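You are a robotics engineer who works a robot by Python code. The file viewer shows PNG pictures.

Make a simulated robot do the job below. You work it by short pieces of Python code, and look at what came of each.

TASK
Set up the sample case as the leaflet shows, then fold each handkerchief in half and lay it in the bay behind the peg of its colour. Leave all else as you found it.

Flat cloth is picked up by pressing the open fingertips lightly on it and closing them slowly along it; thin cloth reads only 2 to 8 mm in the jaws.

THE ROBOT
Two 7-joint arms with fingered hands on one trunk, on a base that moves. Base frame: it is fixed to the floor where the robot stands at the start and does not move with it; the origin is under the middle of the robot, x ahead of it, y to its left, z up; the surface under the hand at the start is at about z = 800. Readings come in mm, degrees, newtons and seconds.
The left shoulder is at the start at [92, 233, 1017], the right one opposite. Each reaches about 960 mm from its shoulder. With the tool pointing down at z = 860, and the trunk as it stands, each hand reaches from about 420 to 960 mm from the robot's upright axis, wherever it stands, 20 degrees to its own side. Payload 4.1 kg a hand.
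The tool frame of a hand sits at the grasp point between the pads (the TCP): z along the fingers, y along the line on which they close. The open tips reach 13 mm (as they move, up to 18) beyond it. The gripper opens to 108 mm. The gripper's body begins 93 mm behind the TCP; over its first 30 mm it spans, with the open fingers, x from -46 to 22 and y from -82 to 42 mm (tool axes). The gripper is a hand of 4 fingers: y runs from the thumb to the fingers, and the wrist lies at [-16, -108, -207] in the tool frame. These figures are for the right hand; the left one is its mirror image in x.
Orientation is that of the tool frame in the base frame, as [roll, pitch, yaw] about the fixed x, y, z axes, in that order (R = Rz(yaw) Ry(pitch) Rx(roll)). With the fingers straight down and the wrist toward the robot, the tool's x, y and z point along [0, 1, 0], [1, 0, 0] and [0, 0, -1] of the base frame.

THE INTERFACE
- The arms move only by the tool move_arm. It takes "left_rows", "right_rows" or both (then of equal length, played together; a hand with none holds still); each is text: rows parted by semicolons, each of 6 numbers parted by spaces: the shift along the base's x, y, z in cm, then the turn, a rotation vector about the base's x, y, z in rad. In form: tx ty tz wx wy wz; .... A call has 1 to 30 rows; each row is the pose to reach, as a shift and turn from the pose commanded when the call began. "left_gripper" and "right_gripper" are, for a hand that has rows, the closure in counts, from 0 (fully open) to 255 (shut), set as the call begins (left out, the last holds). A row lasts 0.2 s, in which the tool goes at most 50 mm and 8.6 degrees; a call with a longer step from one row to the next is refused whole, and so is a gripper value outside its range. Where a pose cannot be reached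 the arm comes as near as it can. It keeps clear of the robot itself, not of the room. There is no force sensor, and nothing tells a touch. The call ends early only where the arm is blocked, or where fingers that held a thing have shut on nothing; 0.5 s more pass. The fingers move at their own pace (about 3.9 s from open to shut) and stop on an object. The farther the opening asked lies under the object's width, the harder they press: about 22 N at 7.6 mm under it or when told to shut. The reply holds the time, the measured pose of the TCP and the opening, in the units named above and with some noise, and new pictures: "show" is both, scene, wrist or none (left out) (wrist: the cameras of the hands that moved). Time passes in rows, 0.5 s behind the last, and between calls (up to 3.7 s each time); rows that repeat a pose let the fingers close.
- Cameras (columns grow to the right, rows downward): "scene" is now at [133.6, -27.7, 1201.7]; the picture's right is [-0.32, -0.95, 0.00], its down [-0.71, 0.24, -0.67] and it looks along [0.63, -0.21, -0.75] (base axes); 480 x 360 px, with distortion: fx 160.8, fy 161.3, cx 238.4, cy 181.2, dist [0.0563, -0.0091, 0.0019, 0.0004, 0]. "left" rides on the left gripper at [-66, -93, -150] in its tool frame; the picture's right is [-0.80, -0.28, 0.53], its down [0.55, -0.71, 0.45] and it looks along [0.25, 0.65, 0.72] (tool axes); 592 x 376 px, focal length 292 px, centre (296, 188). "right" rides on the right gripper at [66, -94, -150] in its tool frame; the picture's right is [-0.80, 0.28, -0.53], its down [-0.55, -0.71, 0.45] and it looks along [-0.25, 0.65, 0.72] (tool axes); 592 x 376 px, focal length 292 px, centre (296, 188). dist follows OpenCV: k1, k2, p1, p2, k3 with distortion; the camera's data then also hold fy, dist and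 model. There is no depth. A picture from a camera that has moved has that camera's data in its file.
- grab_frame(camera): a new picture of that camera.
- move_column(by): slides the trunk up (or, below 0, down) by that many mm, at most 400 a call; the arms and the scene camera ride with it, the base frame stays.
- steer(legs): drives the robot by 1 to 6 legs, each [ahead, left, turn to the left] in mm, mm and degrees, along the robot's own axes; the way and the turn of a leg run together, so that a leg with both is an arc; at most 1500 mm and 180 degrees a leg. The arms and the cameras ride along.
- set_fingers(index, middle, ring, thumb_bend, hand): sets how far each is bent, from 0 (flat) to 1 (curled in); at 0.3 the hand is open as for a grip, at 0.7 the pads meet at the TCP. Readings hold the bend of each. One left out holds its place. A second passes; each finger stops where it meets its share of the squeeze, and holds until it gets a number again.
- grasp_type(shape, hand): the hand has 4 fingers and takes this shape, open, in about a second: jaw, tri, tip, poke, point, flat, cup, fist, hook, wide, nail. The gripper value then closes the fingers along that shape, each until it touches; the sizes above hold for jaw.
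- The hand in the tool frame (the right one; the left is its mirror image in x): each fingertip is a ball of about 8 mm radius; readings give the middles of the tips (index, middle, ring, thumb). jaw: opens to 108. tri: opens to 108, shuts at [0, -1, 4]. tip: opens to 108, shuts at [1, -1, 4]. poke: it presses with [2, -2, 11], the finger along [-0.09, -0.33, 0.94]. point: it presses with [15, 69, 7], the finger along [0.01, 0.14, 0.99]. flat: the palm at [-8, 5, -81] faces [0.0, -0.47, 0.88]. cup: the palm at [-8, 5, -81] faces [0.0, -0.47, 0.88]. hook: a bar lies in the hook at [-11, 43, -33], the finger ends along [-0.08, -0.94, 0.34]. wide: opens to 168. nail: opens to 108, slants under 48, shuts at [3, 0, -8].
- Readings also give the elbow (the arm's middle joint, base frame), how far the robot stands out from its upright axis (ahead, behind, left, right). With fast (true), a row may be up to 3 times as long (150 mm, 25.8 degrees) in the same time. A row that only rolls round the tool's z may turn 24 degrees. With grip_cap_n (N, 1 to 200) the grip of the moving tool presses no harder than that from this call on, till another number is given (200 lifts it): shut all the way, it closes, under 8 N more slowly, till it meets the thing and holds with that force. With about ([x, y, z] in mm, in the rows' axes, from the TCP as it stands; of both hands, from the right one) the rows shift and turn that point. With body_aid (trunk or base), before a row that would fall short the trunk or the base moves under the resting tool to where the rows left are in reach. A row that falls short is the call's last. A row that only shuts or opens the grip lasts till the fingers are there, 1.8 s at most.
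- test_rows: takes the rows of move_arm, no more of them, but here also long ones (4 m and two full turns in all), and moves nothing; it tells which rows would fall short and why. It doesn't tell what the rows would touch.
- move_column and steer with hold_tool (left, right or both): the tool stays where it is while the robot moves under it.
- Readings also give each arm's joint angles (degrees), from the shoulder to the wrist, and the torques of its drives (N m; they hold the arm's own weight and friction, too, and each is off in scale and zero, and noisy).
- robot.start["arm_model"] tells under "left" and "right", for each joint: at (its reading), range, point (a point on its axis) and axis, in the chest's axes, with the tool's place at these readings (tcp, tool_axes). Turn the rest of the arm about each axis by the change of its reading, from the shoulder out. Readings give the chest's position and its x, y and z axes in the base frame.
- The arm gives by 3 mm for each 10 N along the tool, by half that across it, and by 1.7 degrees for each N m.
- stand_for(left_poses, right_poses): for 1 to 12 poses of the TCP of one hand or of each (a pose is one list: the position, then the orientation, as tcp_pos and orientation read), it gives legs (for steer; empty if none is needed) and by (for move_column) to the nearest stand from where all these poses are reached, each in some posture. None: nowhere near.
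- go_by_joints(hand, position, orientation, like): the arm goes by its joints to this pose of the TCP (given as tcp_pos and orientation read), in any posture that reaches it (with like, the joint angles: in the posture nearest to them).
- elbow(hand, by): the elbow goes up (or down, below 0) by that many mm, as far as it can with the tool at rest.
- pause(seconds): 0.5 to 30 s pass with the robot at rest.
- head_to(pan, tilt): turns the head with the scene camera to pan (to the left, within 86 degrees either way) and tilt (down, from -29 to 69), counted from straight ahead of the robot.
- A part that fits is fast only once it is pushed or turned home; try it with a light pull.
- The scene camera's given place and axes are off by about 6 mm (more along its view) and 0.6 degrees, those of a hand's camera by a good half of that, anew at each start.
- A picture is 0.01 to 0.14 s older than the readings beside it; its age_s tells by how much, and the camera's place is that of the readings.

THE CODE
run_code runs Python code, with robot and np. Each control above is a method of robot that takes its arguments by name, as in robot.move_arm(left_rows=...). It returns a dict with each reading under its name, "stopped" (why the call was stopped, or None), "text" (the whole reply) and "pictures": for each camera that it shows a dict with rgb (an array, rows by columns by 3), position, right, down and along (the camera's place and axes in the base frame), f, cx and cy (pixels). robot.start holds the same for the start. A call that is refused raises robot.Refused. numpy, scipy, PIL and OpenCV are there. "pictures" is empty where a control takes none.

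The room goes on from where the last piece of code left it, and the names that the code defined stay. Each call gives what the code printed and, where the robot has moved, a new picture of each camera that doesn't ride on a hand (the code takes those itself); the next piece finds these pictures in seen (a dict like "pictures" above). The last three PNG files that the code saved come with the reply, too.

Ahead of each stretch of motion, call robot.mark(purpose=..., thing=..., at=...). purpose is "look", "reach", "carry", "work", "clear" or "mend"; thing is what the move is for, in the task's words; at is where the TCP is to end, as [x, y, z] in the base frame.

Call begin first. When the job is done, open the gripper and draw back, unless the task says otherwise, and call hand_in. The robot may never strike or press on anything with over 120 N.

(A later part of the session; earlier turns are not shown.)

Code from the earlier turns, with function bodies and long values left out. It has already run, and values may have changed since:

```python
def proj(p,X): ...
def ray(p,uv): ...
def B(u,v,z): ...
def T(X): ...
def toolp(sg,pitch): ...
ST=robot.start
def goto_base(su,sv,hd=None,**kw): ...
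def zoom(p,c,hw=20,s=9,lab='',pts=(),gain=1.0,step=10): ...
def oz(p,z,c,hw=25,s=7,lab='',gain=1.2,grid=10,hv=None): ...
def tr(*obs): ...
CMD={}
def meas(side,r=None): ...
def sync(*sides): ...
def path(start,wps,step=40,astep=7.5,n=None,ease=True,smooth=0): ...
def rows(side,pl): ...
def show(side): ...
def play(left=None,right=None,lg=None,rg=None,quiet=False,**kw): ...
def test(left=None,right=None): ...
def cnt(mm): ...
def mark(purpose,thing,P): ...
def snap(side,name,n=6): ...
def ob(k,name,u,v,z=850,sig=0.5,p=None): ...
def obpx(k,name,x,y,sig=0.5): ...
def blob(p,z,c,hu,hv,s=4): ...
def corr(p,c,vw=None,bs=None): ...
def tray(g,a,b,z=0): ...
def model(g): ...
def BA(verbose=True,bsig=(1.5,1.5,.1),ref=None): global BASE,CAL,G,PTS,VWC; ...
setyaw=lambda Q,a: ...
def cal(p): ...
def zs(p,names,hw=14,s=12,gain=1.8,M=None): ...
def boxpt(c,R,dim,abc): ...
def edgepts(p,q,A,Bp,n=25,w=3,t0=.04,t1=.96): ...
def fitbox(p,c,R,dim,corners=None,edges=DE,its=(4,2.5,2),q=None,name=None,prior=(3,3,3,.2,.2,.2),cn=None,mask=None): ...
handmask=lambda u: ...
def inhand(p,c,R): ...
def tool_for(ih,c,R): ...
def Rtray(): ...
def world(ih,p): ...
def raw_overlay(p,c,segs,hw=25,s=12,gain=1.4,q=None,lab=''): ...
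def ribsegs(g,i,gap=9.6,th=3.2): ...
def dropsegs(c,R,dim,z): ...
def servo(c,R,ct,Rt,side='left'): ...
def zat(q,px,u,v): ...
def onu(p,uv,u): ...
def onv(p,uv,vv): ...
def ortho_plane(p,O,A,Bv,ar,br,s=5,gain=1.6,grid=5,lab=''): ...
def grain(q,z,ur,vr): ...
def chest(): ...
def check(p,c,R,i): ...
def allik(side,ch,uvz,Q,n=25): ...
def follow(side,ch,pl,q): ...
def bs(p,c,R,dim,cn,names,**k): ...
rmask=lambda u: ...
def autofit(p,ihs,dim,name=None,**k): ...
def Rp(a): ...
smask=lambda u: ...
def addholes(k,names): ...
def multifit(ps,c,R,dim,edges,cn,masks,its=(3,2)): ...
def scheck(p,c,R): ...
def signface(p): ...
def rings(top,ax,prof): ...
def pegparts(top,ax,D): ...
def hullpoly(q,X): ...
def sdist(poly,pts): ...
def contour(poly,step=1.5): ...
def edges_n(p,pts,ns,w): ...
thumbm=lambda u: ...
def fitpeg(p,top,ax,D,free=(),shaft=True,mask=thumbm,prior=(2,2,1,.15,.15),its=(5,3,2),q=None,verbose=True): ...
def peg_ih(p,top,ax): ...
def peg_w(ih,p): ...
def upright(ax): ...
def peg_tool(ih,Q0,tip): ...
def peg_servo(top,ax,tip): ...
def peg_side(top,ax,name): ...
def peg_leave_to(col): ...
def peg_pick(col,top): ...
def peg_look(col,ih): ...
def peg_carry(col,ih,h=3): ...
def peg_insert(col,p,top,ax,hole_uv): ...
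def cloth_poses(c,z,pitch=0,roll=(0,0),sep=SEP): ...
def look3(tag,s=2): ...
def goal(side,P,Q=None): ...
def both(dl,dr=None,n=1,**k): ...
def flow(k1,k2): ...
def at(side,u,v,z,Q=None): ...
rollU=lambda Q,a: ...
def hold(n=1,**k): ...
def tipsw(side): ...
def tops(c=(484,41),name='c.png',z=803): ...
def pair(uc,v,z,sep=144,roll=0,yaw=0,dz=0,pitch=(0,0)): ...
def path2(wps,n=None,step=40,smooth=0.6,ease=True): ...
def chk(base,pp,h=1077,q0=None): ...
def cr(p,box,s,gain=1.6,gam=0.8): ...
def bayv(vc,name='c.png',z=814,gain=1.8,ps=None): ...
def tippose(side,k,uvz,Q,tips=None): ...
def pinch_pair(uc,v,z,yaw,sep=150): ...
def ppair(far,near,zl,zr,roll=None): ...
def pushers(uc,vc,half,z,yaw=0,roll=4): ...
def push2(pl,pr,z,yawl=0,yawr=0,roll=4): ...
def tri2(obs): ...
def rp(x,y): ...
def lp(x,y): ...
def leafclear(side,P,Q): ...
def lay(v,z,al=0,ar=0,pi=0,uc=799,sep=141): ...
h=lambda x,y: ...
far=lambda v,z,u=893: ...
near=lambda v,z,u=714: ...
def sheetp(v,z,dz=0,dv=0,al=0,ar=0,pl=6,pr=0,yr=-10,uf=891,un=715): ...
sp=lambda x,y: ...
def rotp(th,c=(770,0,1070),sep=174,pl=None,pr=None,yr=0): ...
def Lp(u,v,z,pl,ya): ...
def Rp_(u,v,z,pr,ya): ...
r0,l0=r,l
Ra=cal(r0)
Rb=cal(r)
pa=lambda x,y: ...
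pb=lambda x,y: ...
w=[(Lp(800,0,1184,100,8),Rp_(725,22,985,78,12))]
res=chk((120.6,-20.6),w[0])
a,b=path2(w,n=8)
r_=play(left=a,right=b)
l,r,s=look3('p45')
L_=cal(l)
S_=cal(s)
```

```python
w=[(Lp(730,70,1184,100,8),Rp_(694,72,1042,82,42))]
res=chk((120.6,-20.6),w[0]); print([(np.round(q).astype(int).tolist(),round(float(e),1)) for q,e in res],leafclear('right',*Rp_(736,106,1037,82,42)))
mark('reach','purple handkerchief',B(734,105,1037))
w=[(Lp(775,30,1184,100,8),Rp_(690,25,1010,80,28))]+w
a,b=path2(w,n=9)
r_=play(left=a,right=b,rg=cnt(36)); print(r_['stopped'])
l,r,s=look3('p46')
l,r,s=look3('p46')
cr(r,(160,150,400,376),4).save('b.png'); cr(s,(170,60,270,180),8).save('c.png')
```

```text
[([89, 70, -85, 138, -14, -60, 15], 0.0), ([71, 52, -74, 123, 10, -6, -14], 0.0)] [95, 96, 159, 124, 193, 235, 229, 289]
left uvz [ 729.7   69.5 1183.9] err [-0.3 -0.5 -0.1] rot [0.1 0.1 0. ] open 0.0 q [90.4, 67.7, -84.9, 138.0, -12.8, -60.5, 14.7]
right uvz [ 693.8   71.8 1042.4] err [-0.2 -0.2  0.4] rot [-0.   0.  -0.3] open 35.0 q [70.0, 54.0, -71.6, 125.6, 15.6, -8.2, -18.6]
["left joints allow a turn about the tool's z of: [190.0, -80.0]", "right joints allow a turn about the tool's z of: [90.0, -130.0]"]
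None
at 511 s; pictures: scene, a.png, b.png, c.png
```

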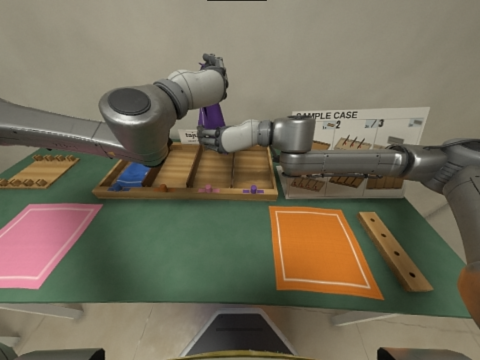

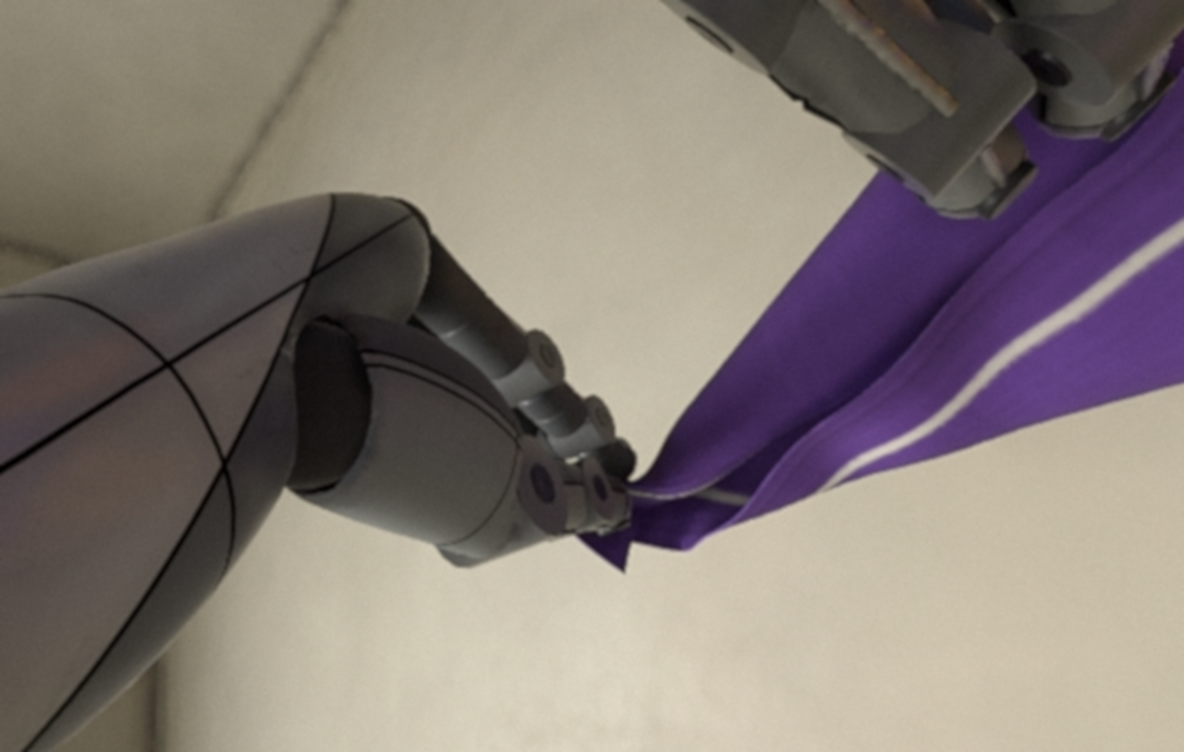

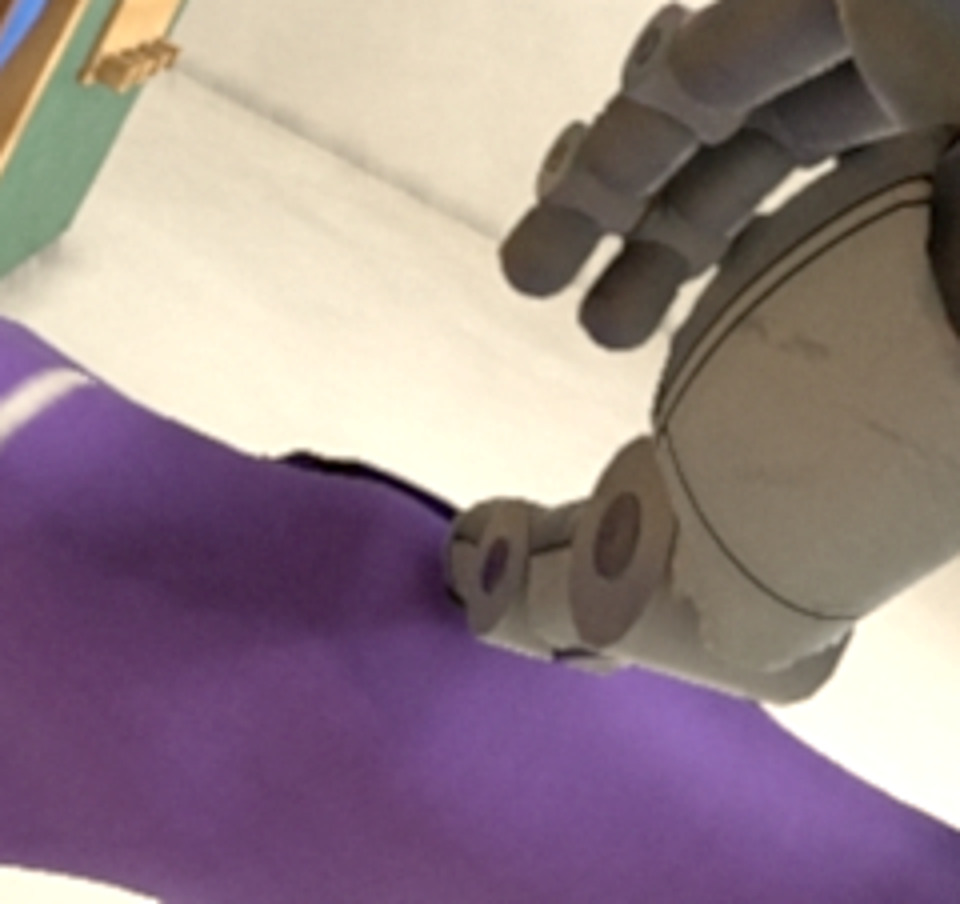

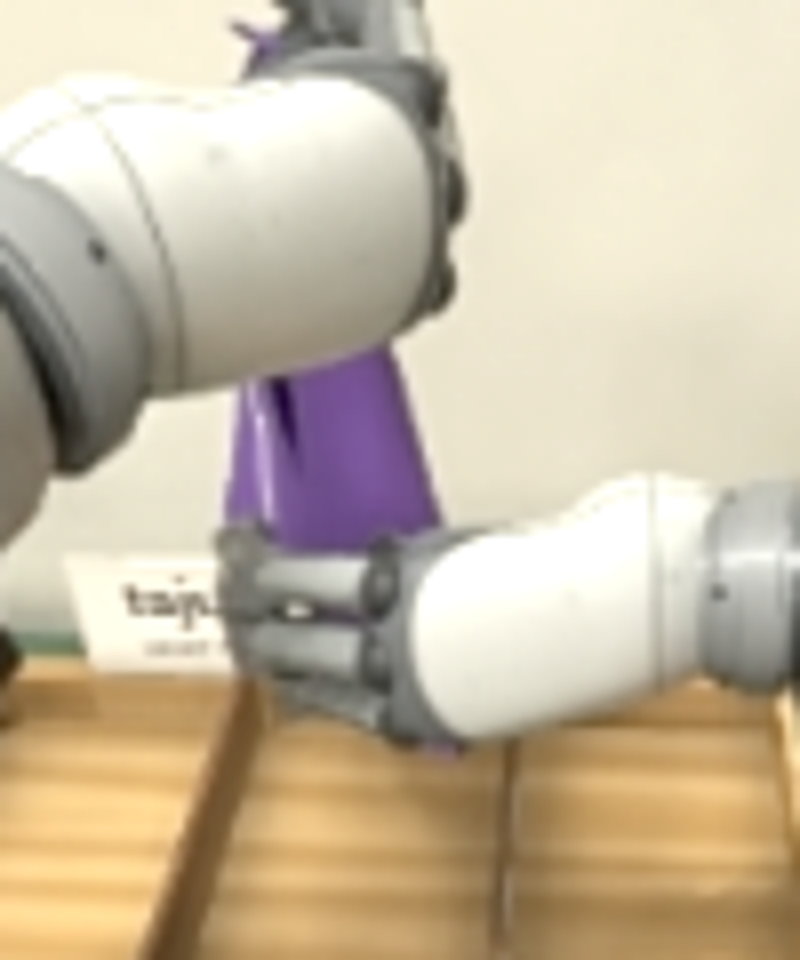

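```python
R_=cal(r);L_=cal(l);S_=cal(s)
print(tipsw('right').round(1))
def epi(pA,uvA,pB,ds,off,sc): 
    return [(T(pA['position']+ray(pA,uvA)*d).round(0).astype(int).tolist(),np.round((proj(pB,pA['position']+ray(pA,uvA)*d)+.5-off)*sc).astype(int).tolist()) for d in ds]
for nm,pts in (('white',[(1184,228),(1090,295),(1020,345)]),('edge',[(1150,125),(1060,195),(980,265)])):
  for p in pts:
    print(nm,p,'R',epi(L_,h(*p),R_,(140,155,170,185),np.array([160,150]),4))
    print('      S',[e[1] for e in epi(L_,h(*p),S_,(140,155,170,185),np.array([170,60]),8)])
cr(r,(100,200,330,376),5,gain=2.2).save('b.png')
```

```text
[[ 679.7   91.8 1033.1]
 [ 681.8   94.  1051.6]
 [ 678.3   94.5 1068.6]
 [ 713.9   55.2 1044.3]]
white (1184, 228) R [([710, 110, 1047], [509, 404]), ([724, 106, 1042], [453, 458]), ([738, 103, 1037], [396, 513]), ([751, 99, 1032], [337, 570])]
      S [[238, 554], [257, 549], [275, 544], [292, 540]]
white (1090, 295) R [([715, 109, 1062], [563, 457]), ([729, 106, 1059], [514, 517]), ([743, 102, 1055], [464, 578]), ([757, 98, 1052], [413, 640])]
      S [[235, 510], [254, 502], [271, 493], [288, 485]]
white (1020, 345) R [([717, 109, 1076], [614, 497]), ([732, 105, 1074], [572, 561]), ([746, 102, 1072], [528, 626]), ([760, 98, 1070], [484, 692])]
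      S [[230, 472], [249, 460], [266, 448], [283, 437]]
edge (1150, 125) R [([703, 95, 1041], [501, 385]), ([715, 90, 1035], [439, 441]), ([728, 85, 1029], [374, 499]), ([741, 79, 1024], [307, 560])]
      S [[277, 582], [299, 579], [320, 576], [339, 573]]
edge (1060, 195) R [([707, 94, 1055], [554, 443]), ([721, 88, 1050], [499, 506]), ([734, 83, 1046], [442, 572]), ([747, 77, 1042], [383, 641])]
      S [[278, 540], [300, 534], [321, 528], [341, 522]]
edge (980, 265) R [([711, 94, 1071], [618, 499]), ([725, 88, 1068], [572, 568]), ([739, 83, 1066], [524, 640]), ([753, 77, 1063], [475, 715])]
      S [[272, 493], [294, 482], [315, 472], [335, 463]]
at 511 s; pictures: b.png
```

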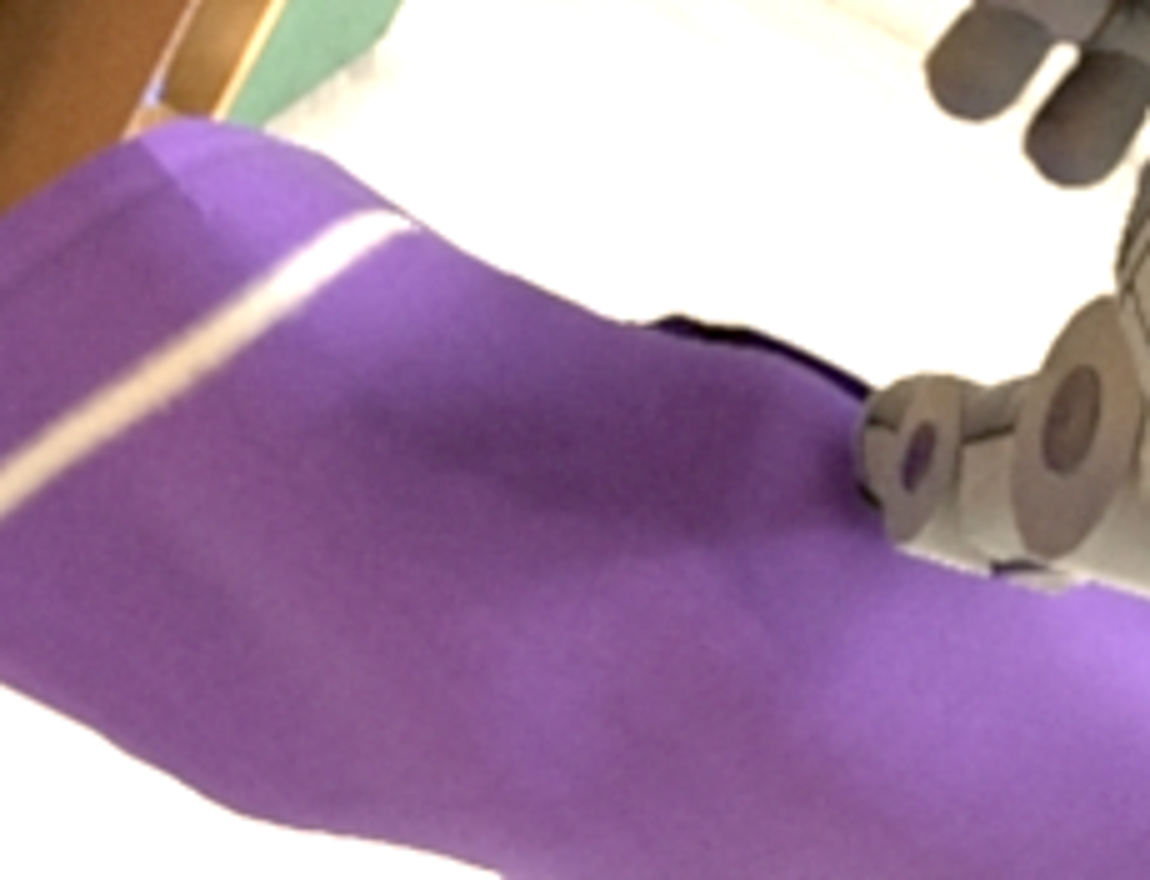

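```python
tips=np.array(ST['right_fingertips'])
Qg=setyaw(toolp(1,82),25)
w=[tippose('right',3,(721,62,1039),setyaw(toolp(1,82),30),tips),tippose('right',3,(738,91,1036),Qg,tips)]
print([T(x[0]).round(0) for x in w],leafclear('right',*w[-1]))
r_=play(right=path(CMD['right'],w,n=6)); print(tipsw('right').round(1))
l,r,s=look3('p47')
cr(r,(160,150,400,376),4,gain=2.2).save('b.png'); cr(s,(170,60,270,180),8).save('c.png')
```

```text
[array([ 705.,   82., 1037.]), array([ 723.,  113., 1034.])] [168, 150, 198, 179, 215, 271, 238, 314]
right uvz [ 722.8  112.8 1034.5] err [-0.7  0.1  0.4] rot [ 0.   0.2 -0. ] open 35.0 q [66.7, 39.5, -67.1, 123.9, 6.2, -35.6, -13.9]
["right joints allow a turn about the tool's z of: [60.0, -80.0]"]
[[ 715.   136.  1025.2]
 [ 717.7  137.5 1043.7]
 [ 714.6  139.  1060.7]
 [ 737.3   91.1 1036.3]]
at 514 s; pictures: scene, a.png, b.png, c.png
```

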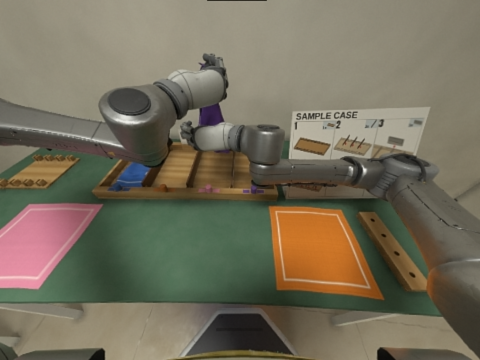

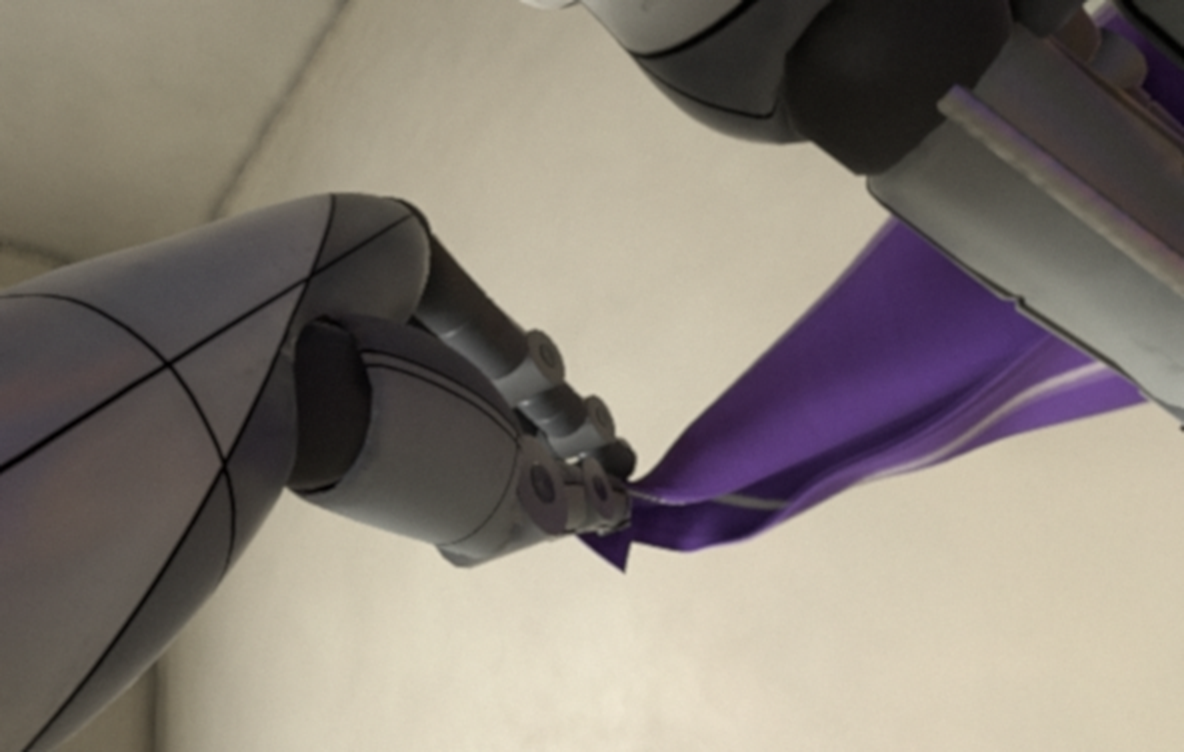

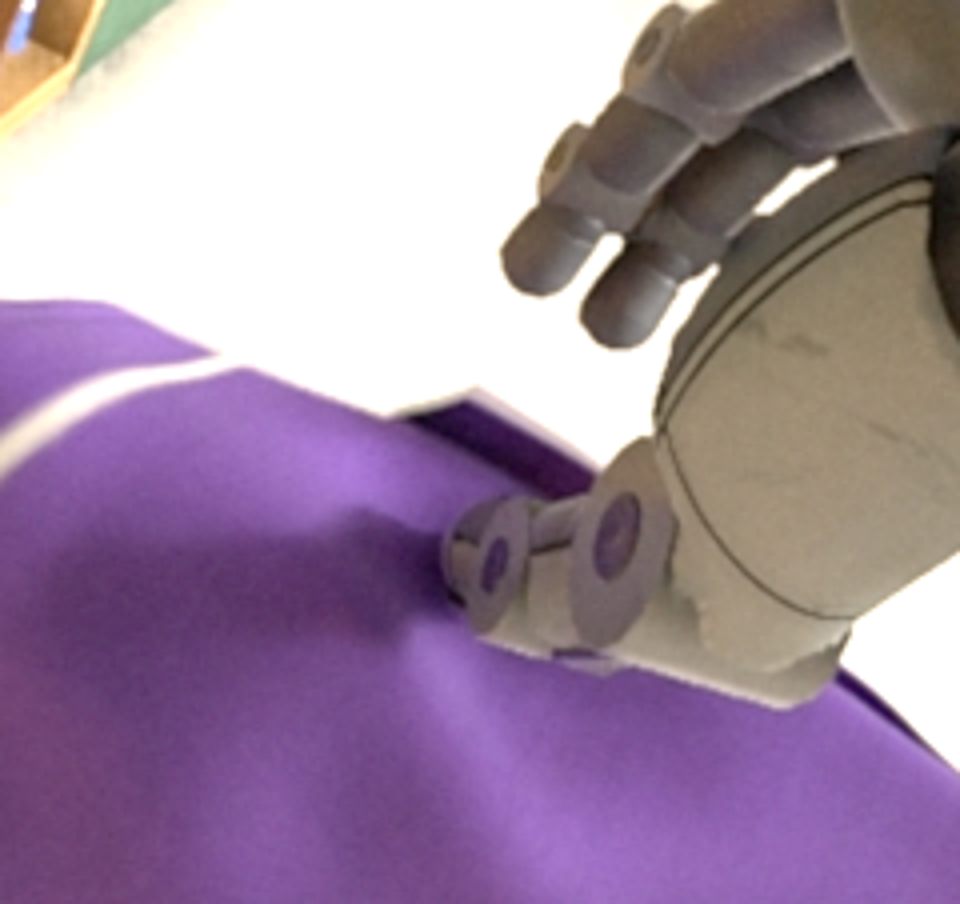

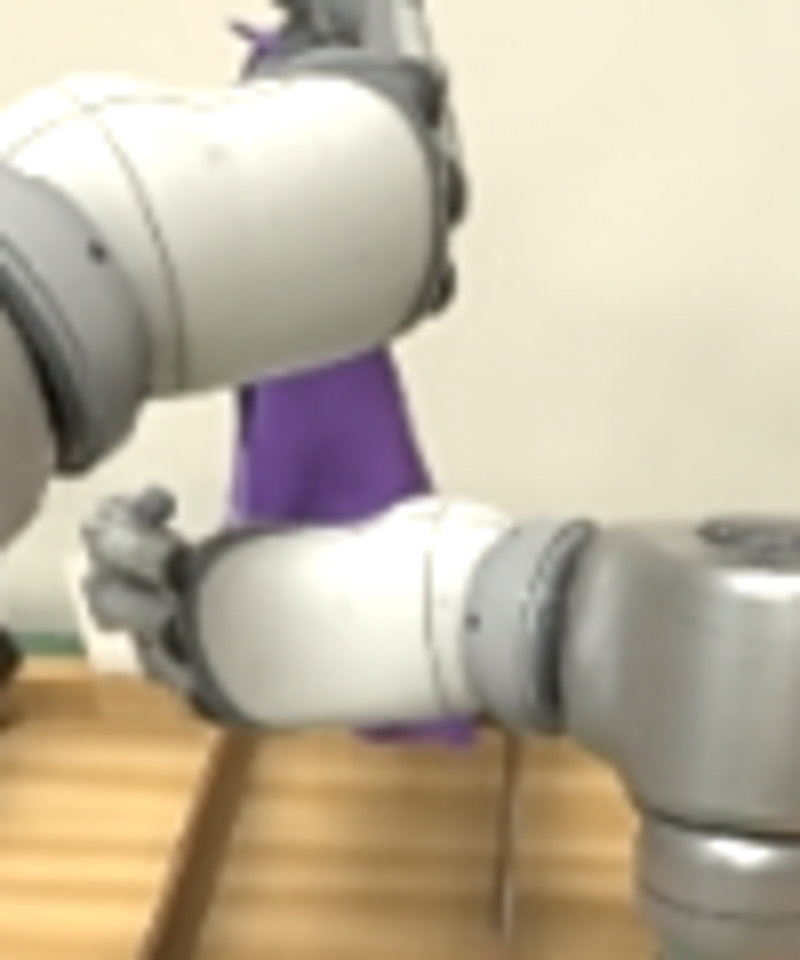

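```python
w=[(Lp(735,75,1184,90,0),Rp_(665,55,1030,82,30)),(Lp(715,105,1184,65,-25),Rp_(620,15,1025,82,38)),(Lp(680,135,1182,42,-52),Rp_(595,20,1025,82,45)),(Lp(655,150,1180,34,-70),Rp_(585,40,1025,82,50))]
q0={sd:np.array(ST[sd+'_joint angles']) for sd in ('left','right')}
for pp in w:
    res=chk((120.6,-20.6),pp,q0=q0); q0={'left':res[0][0],'right':res[1][0]}
    print([(np.round(q).astype(int).tolist(),round(float(e),1)) for q,e in res],leafclear('right',*pp[1]))
a,b=path2(w,step=35); print(len(a)); test(a,b)
```

```text
[([91, 77, -83, 137, -3, -41, 18], 0.0), ([62, 48, -67, 134, 6, -30, -15], 0.0)] [176, 137, 176, 170, 182, 242, 198, 280]
[([116, 87, -107, 116, -8, 22, 42], 0.0), ([59, 59, -68, 140, 7, -17, -17], 0.0)] [185, 137, 169, 172, 170, 231, 181, 266]
[([120, 77, -110, 92, -8, 72, 43], 0.0), ([61, 61, -71, 140, 9, -9, -18], 0.0)] [184, 140, 179, 176, 183, 243, 197, 280]
[([120, 71, -110, 83, -10, 93, 37], 0.0), ([64, 60, -74, 139, 10, -5, -19], 0.0)] [176, 138, 186, 176, 197, 254, 216, 296]
16
every row is in reach
left fingertips at the last pose, as now bent (base frame): [[660.0, -90.0, 1171.0], [663.0, -105.0, 1183.0], [664.0, -117.0, 1195.0], [671.0, -96.0, 1176.0]]
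right fingertips at the last pose, as now bent (base frame): [[550.0, -149.0, 1016.0], [554.0, -148.0, 1034.0], [550.0, -147.0, 1052.0], [576.0, -194.0, 1027.0]]
at 515 s; pictures: scene
```

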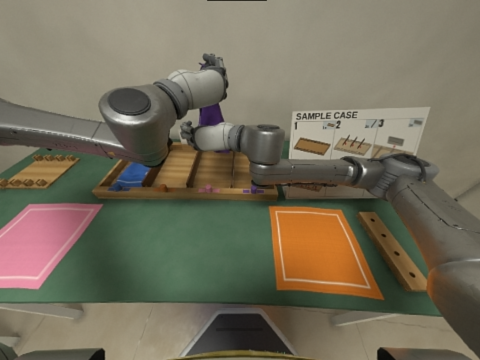

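```python
mark('mend','purple handkerchief',B(585,40,1025))
play(left=a,right=b)
l,r,s=look3('q1')
print(CMD)
```

```text
left uvz [ 654.3  149.8 1180.5] err [-0.7 -0.2  0.5] rot [-0.1  0.2  0.2] open 0.0 q [127.1, 68.2, -121.2, 83.5, -4.4, 92.4, 31.6]
right uvz [ 584.4   40.2 1025.4] err [-0.6  0.2  0.4] rot [0.2 0.1 0.1] open 35.0 q [63.2, 61.6, -72.0, 140.5, 11.0, -5.9, -19.6]
["left joints allow a turn about the tool's z of: [230.0, -120.0]", "right joints allow a turn about the tool's z of: [100.0, -90.0]"]
{'left': (array([ 665.3,  -94.7, 1180. ]), array([[-0. , -1. , -0. ],
       [-0.8,  0. , -0.6],
       [ 0.6,  0. , -0.8]])), 'right': (array([ 560.5, -172.3, 1025. ]), array([[-0.1, -0.5,  0.9],
       [-0.1,  0.9,  0.5],
       [-1. , -0. , -0.1]]))}
at 520 s; pictures: scene, a.png, b.png
```

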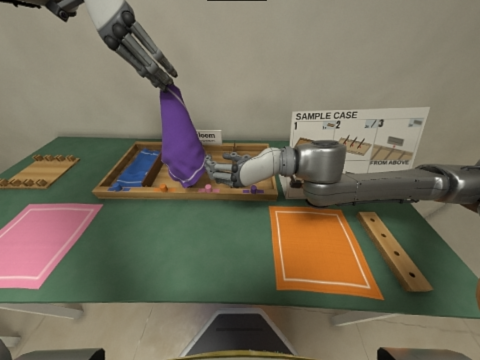

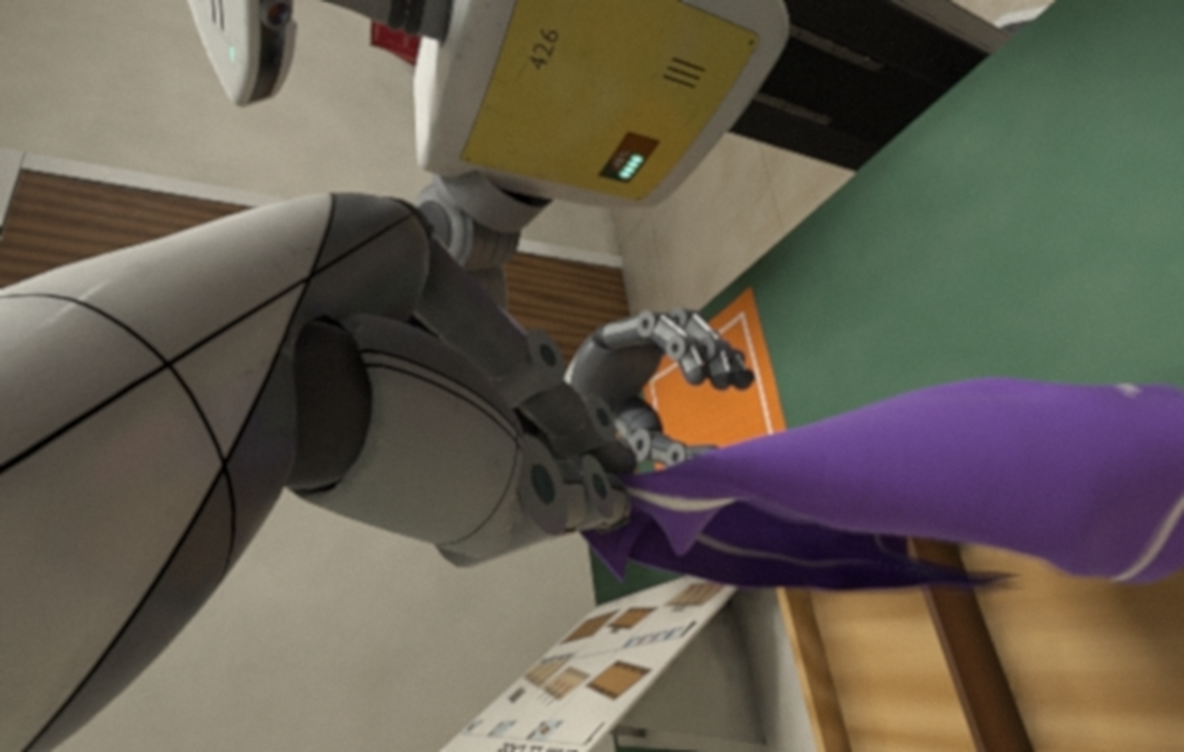

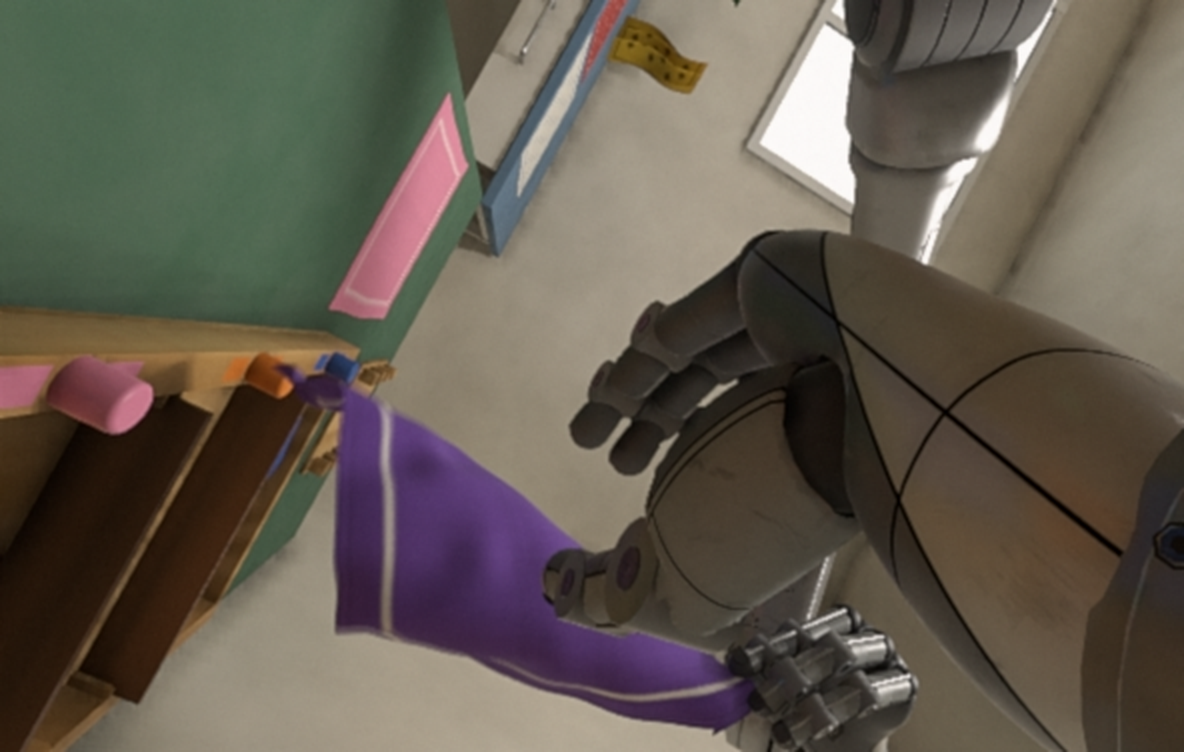

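```python
cr(s,(140,70,240,200),7).save('c.png')
cr(r,(120,160,400,376),4,gain=2).save('b.png')
cr(l,(280,170,592,320),4,gain=2).save('a.png')
for p in (l,r,s): print(T(p['position']))
```

```text
[ 694.5  311.7 1267.3]
[ 554.9 -140.4  981.4]
[ 264.   -17.2 1283.6]
at 520 s; pictures: c.png, b.png, a.png
```

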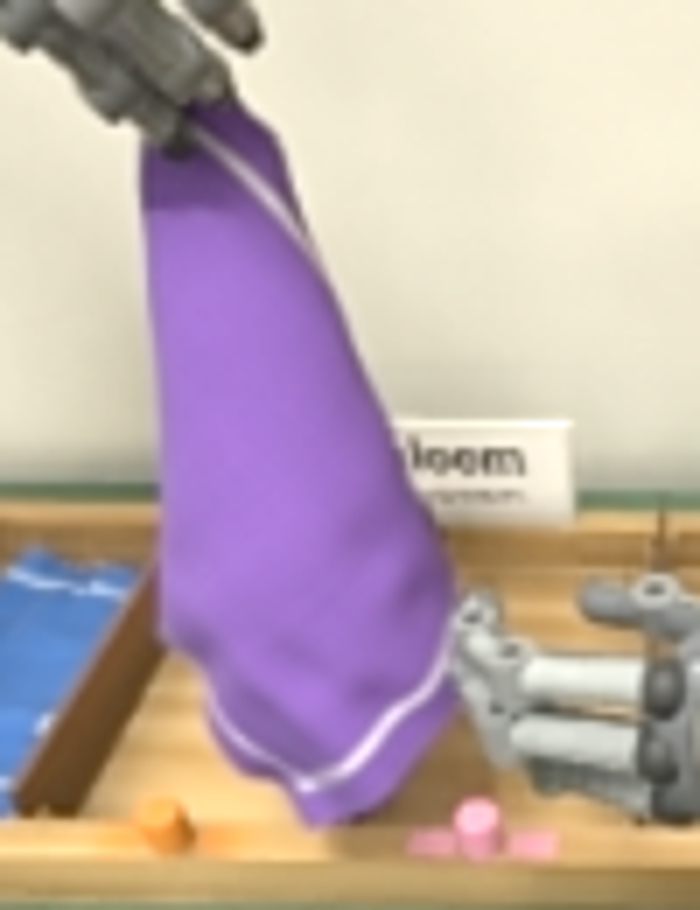

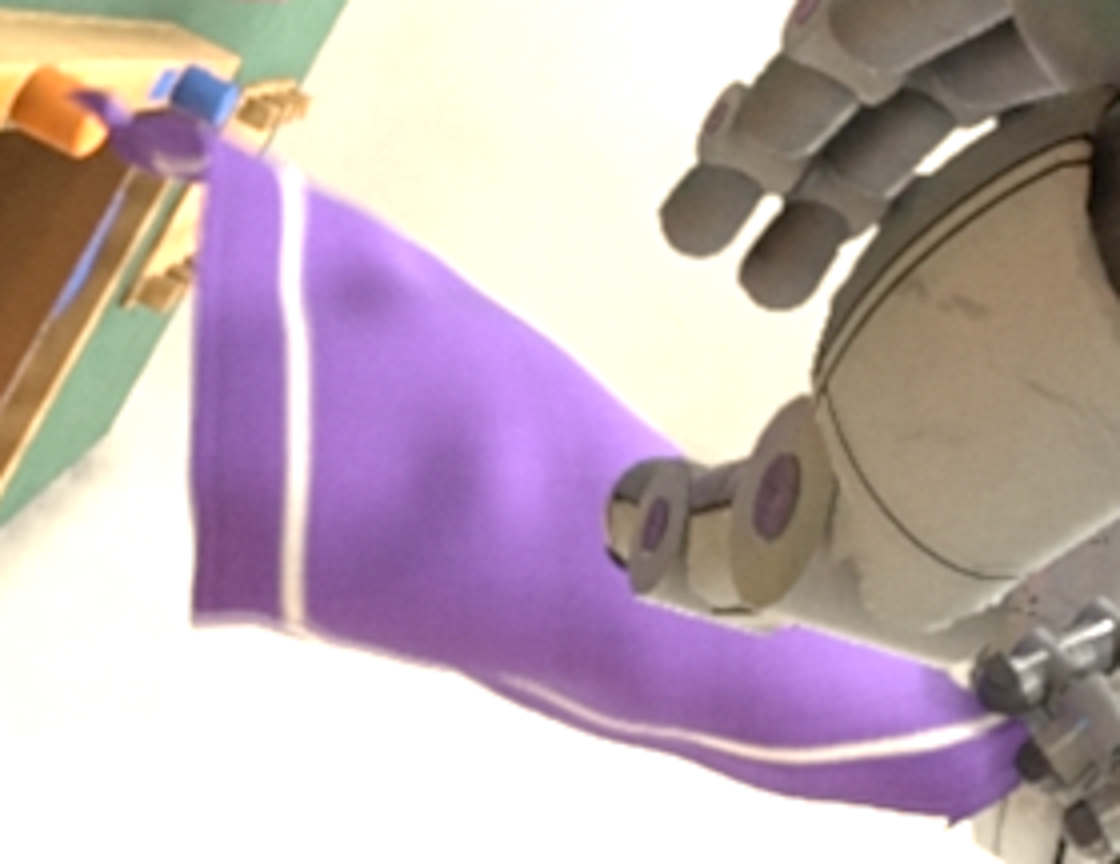

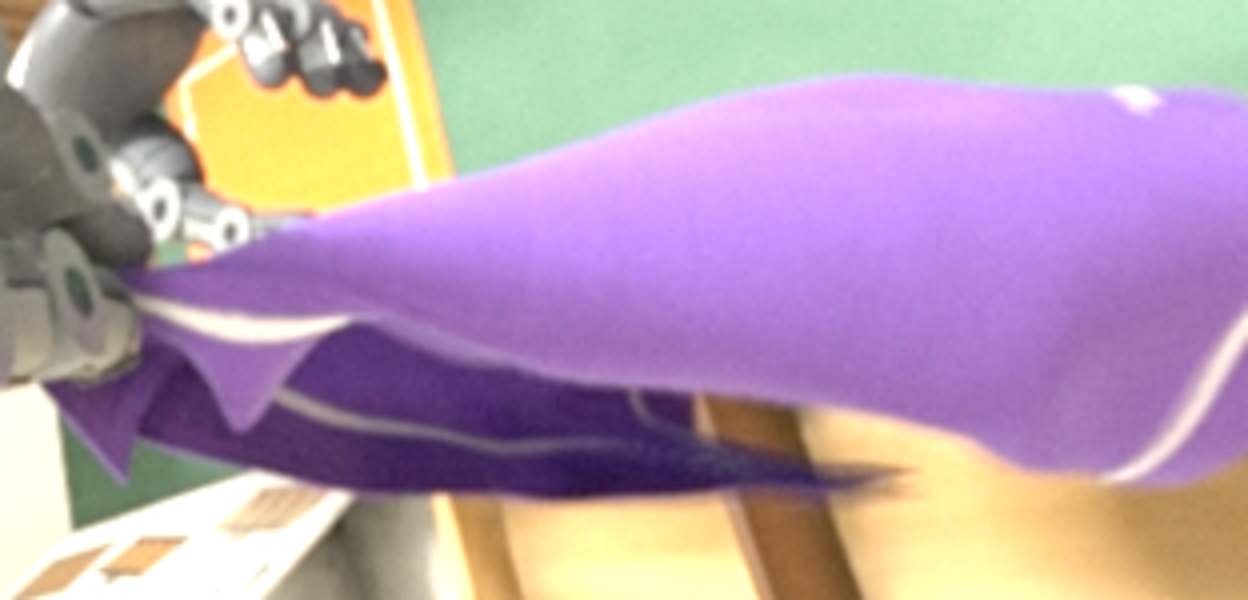

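```python
L,R_,S=cal(l),cal(r),cal(s)
rp=lambda x,y:(120+x/4-.5,160+y/4-.5); sp=lambda x,y:(140+x/7-.5,70+y/7-.5); lp=lambda x,y:(280+x/4-.5,170+y/4-.5)
# scene hem line polyline
sl=np.array([(310,786),(340,775),(360,748),(385,725),(415,700),(438,672),(450,645),(455,625)],float)
sl=np.vstack([np.linspace(sl[i],sl[i+1],20) for i in range(len(sl)-1)])
for q in [(292,175),(291,240),(293,310),(300,380),(299,450),(296,520),(292,580),(294,630)]:
    best=min(((np.linalg.norm(np.array(tri2([(R_,rp(*q)),(S,sp(*x))])[1])),tuple(x)) for x in sl))
    print(q,np.round(best[1]),round(best[0],2),tri2([(R_,rp(*q)),(S,sp(*best[1]))])[0])
print('corner tip from left');print(epi(L,lp(905,470),R_,[250,280,310,340,370,400],np.array([120,160]),4))
print(epi(L,lp(905,470),S,[250,280,310,340,370,400],np.array([140,70]),7))
print('fold from right');print(epi(R_,rp(294,632),L,[220,250,280,310,340],np.array([280,170]),4))
print(epi(R_,rp(193,622),L,[220,250,280,310,340],np.array([280,170]),4))
```

```text
(292, 175) [352. 759.] 0.1 [607.5 138.2 941.9]
(291, 240) [381. 729.] 0.0 [618.3 126.2 950.2]
(293, 310) [416. 699.] 0.1 [627.9 111.2 959.3]
(300, 380) [439. 669.] 0.0 [637.4 101.4 968.1]
(299, 450) [451. 641.] 0.1 [648.7  97.1 974.9]
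(296, 520) [455. 625.] 3.85 [659.   95.6 979.1]
(292, 580) [455. 625.] 11.04 [665.4  94.6 980.5]
(294, 630) [455. 625.] 17.42 [669.5  92.9 982.5]
corner tip from left
[([699, 187, 1048], [510, 608]), ([699, 172, 1022], [423, 595]), ([700, 157, 995], [325, 580]), ([700, 143, 969], [214, 563]), ([700, 128, 943], [88, 544]), ([701, 113, 917], [-58, 522])]
[([699, 187, 1048], [229, 425]), ([699, 172, 1022], [282, 481]), ([700, 157, 995], [330, 532]), ([700, 143, 969], [375, 580]), ([700, 128, 943], [416, 625]), ([701, 113, 917], [455, 666])]
fold from right
[([656, 47, 989], [484, 371]), ([670, 73, 991], [564, 402]), ([684, 100, 992], [658, 439]), ([698, 126, 993], [772, 484]), ([713, 153, 995], [911, 538])]
[([660, 45, 974], [519, 383]), ([675, 71, 974], [605, 416]), ([690, 97, 973], [705, 455]), ([704, 124, 972], [825, 502]), ([719, 150, 972], [969, 557])]
at 520 s; pictures: none, as the robot has not moved
```

```python
mark('mend','purple handkerchief',B(507,289,1180))
goto_base(-28,118); sync()
show('left');show('right')
a,b=path2([(Lp(585,105,1185,34,40),Rp_(490,120,1005,82,12))],step=30)
print(len(a)); test(a,b)
```

```text
base [-36.3 116.2] -21.0
left uvz [ 505.   275.8 1180. ] err [0. 0. 0.] rot [0. 0. 0.] open 0.0 q [127.1, 68.2, -121.2, 83.5, -4.4, 92.4, 31.7]
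right uvz [ 432.9  167.7 1025.1] err [0. 0. 0.] rot [0. 0. 0.] open 35.0 q [63.2, 61.6, -72.0, 140.4, 11.0, -5.8, -19.6]
17
every row is in reach
left fingertips at the last pose, as now bent (base frame): [[581.0, -117.0, 1176.0], [594.0, -110.0, 1187.0], [605.0, -104.0, 1200.0], [583.0, -105.0, 1181.0]]
right fingertips at the last pose, as now bent (base frame): [[507.0, -39.0, 996.0], [510.0, -40.0, 1014.0], [508.0, -37.0, 1032.0], [499.0, -90.0, 1007.0]]
at 522 s; pictures: scene
```

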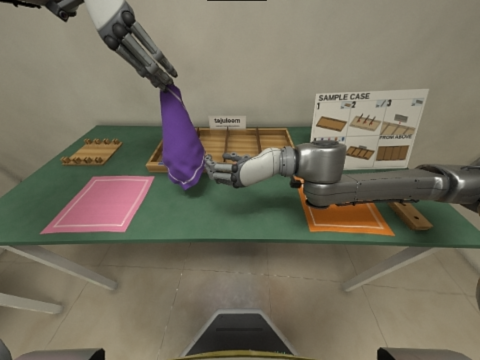

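```python
mark('mend','purple handkerchief',B(490,120,1005))
play(left=a,right=b)
l,r,s=look3('q2')
L,R_,S=cal(l),cal(r),cal(s)
for p in (l,r,s): print(T(p['position']))
cr(s,(190,70,290,200),7).save('c.png')
```

```text
left uvz [ 584.6  105.5 1184.7] err [-0.4  0.5 -0.3] rot [-0.1 -0.1 -0. ] open 0.0 q [162.5, 32.6, -147.5, 93.9, -34.7, 25.4, 167.2]
right uvz [ 490.1  120.2 1005. ] err [0.1 0.2 0. ] rot [-0.2 -0.2  0. ] open 35.0 q [72.4, 57.3, -88.9, 144.1, -21.0, -53.9, 14.5]
["left joints allow a turn about the tool's z of: [120.0, 0.0]", "right joints allow a turn about the tool's z of: [150.0, -100.0]"]
[ 418.1   88.3 1271.7]
[355.   -3.9 961.3]
[ 110.6  115.1 1284. ]
at 529 s; pictures: scene, a.png, b.png, c.png
```

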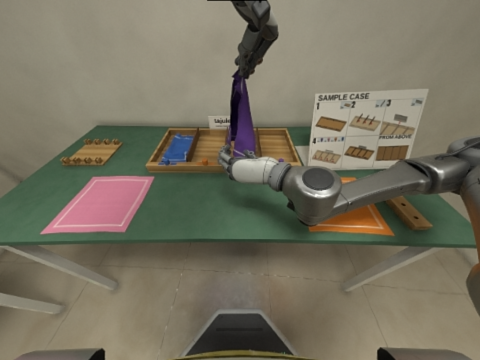

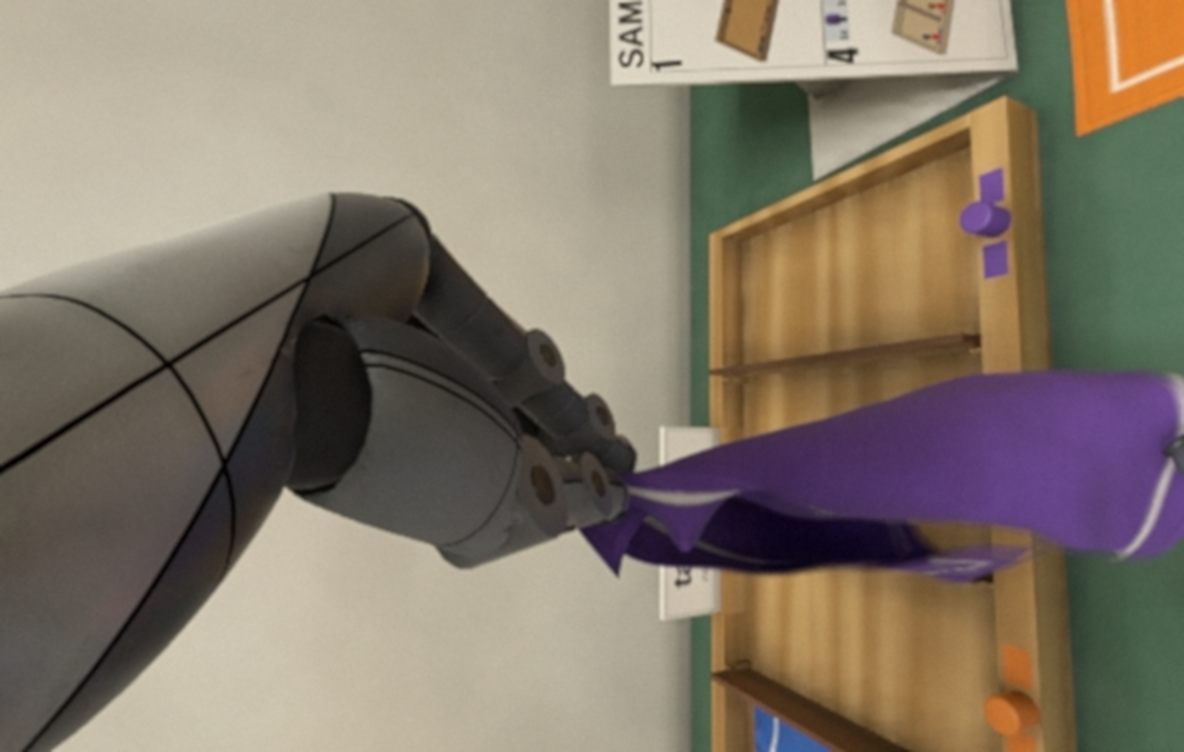

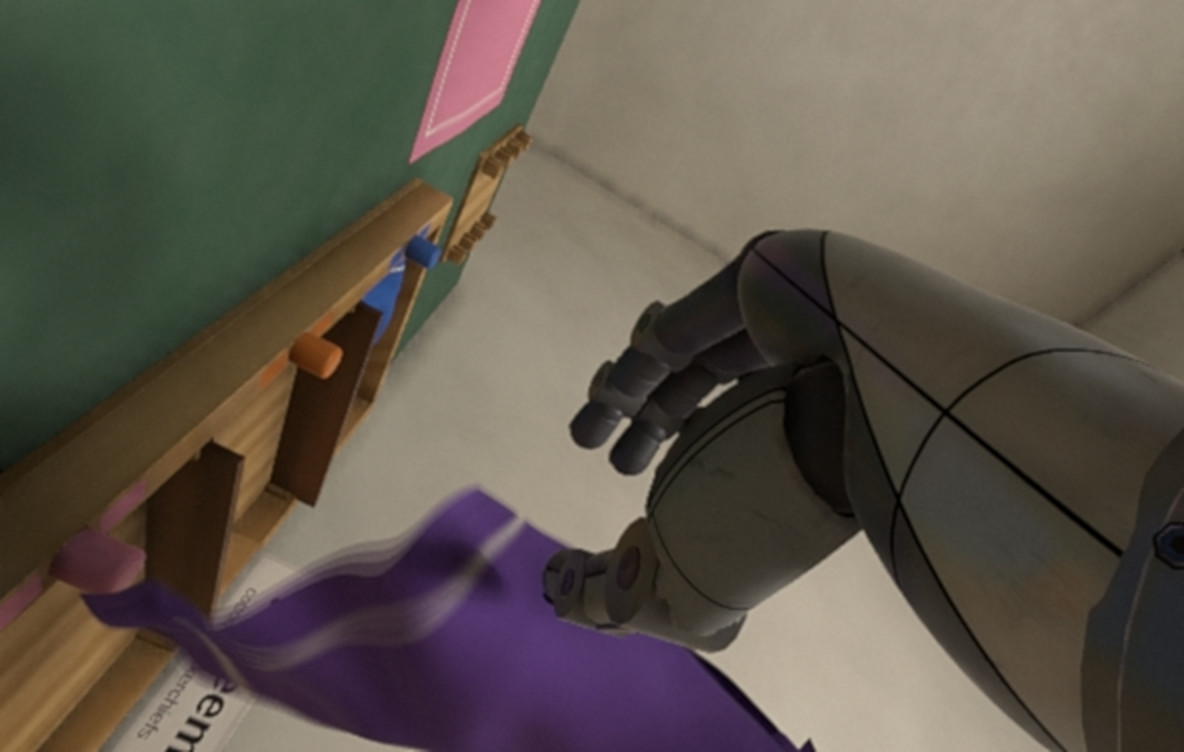

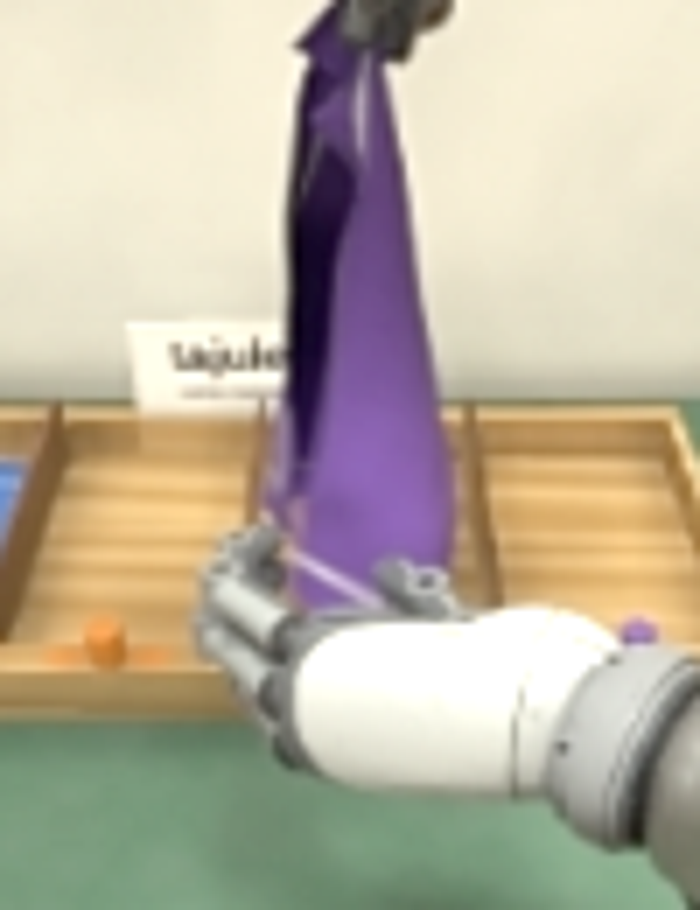

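```python
l,r,s=look3('q3')
L,R_,S=cal(l),cal(r),cal(s)
cr(s,(210,70,270,170),10,gain=1.8).save('c.png')
cr(l,(280,170,592,320),4,gain=2.2).save('a.png')
cr(r,(20,200,420,376),3,gain=2.2).save('b.png')
print(robot.start['arm_model']['left'].keys() if isinstance(robot.start['arm_model']['left'],dict) else '')
print([j['range'] for j in robot.start['arm_model']['left']['joints']])
```

```text
dict_keys(['at', 'range', 'point', 'axis', 'slides', 'tcp', 'tool_axes'])
Traceback (most recent call last):
  File "code231", line 7, in <module>
    print([j['range'] for j in robot.start['arm_model']['left']['joints']])
                               ~~~~~~~~~~~~~~~~~~~~~~~~~~~~~~~~^^^^^^^^^^
KeyError: 'joints'
at 533 s; pictures: c.png, a.png, b.png
```

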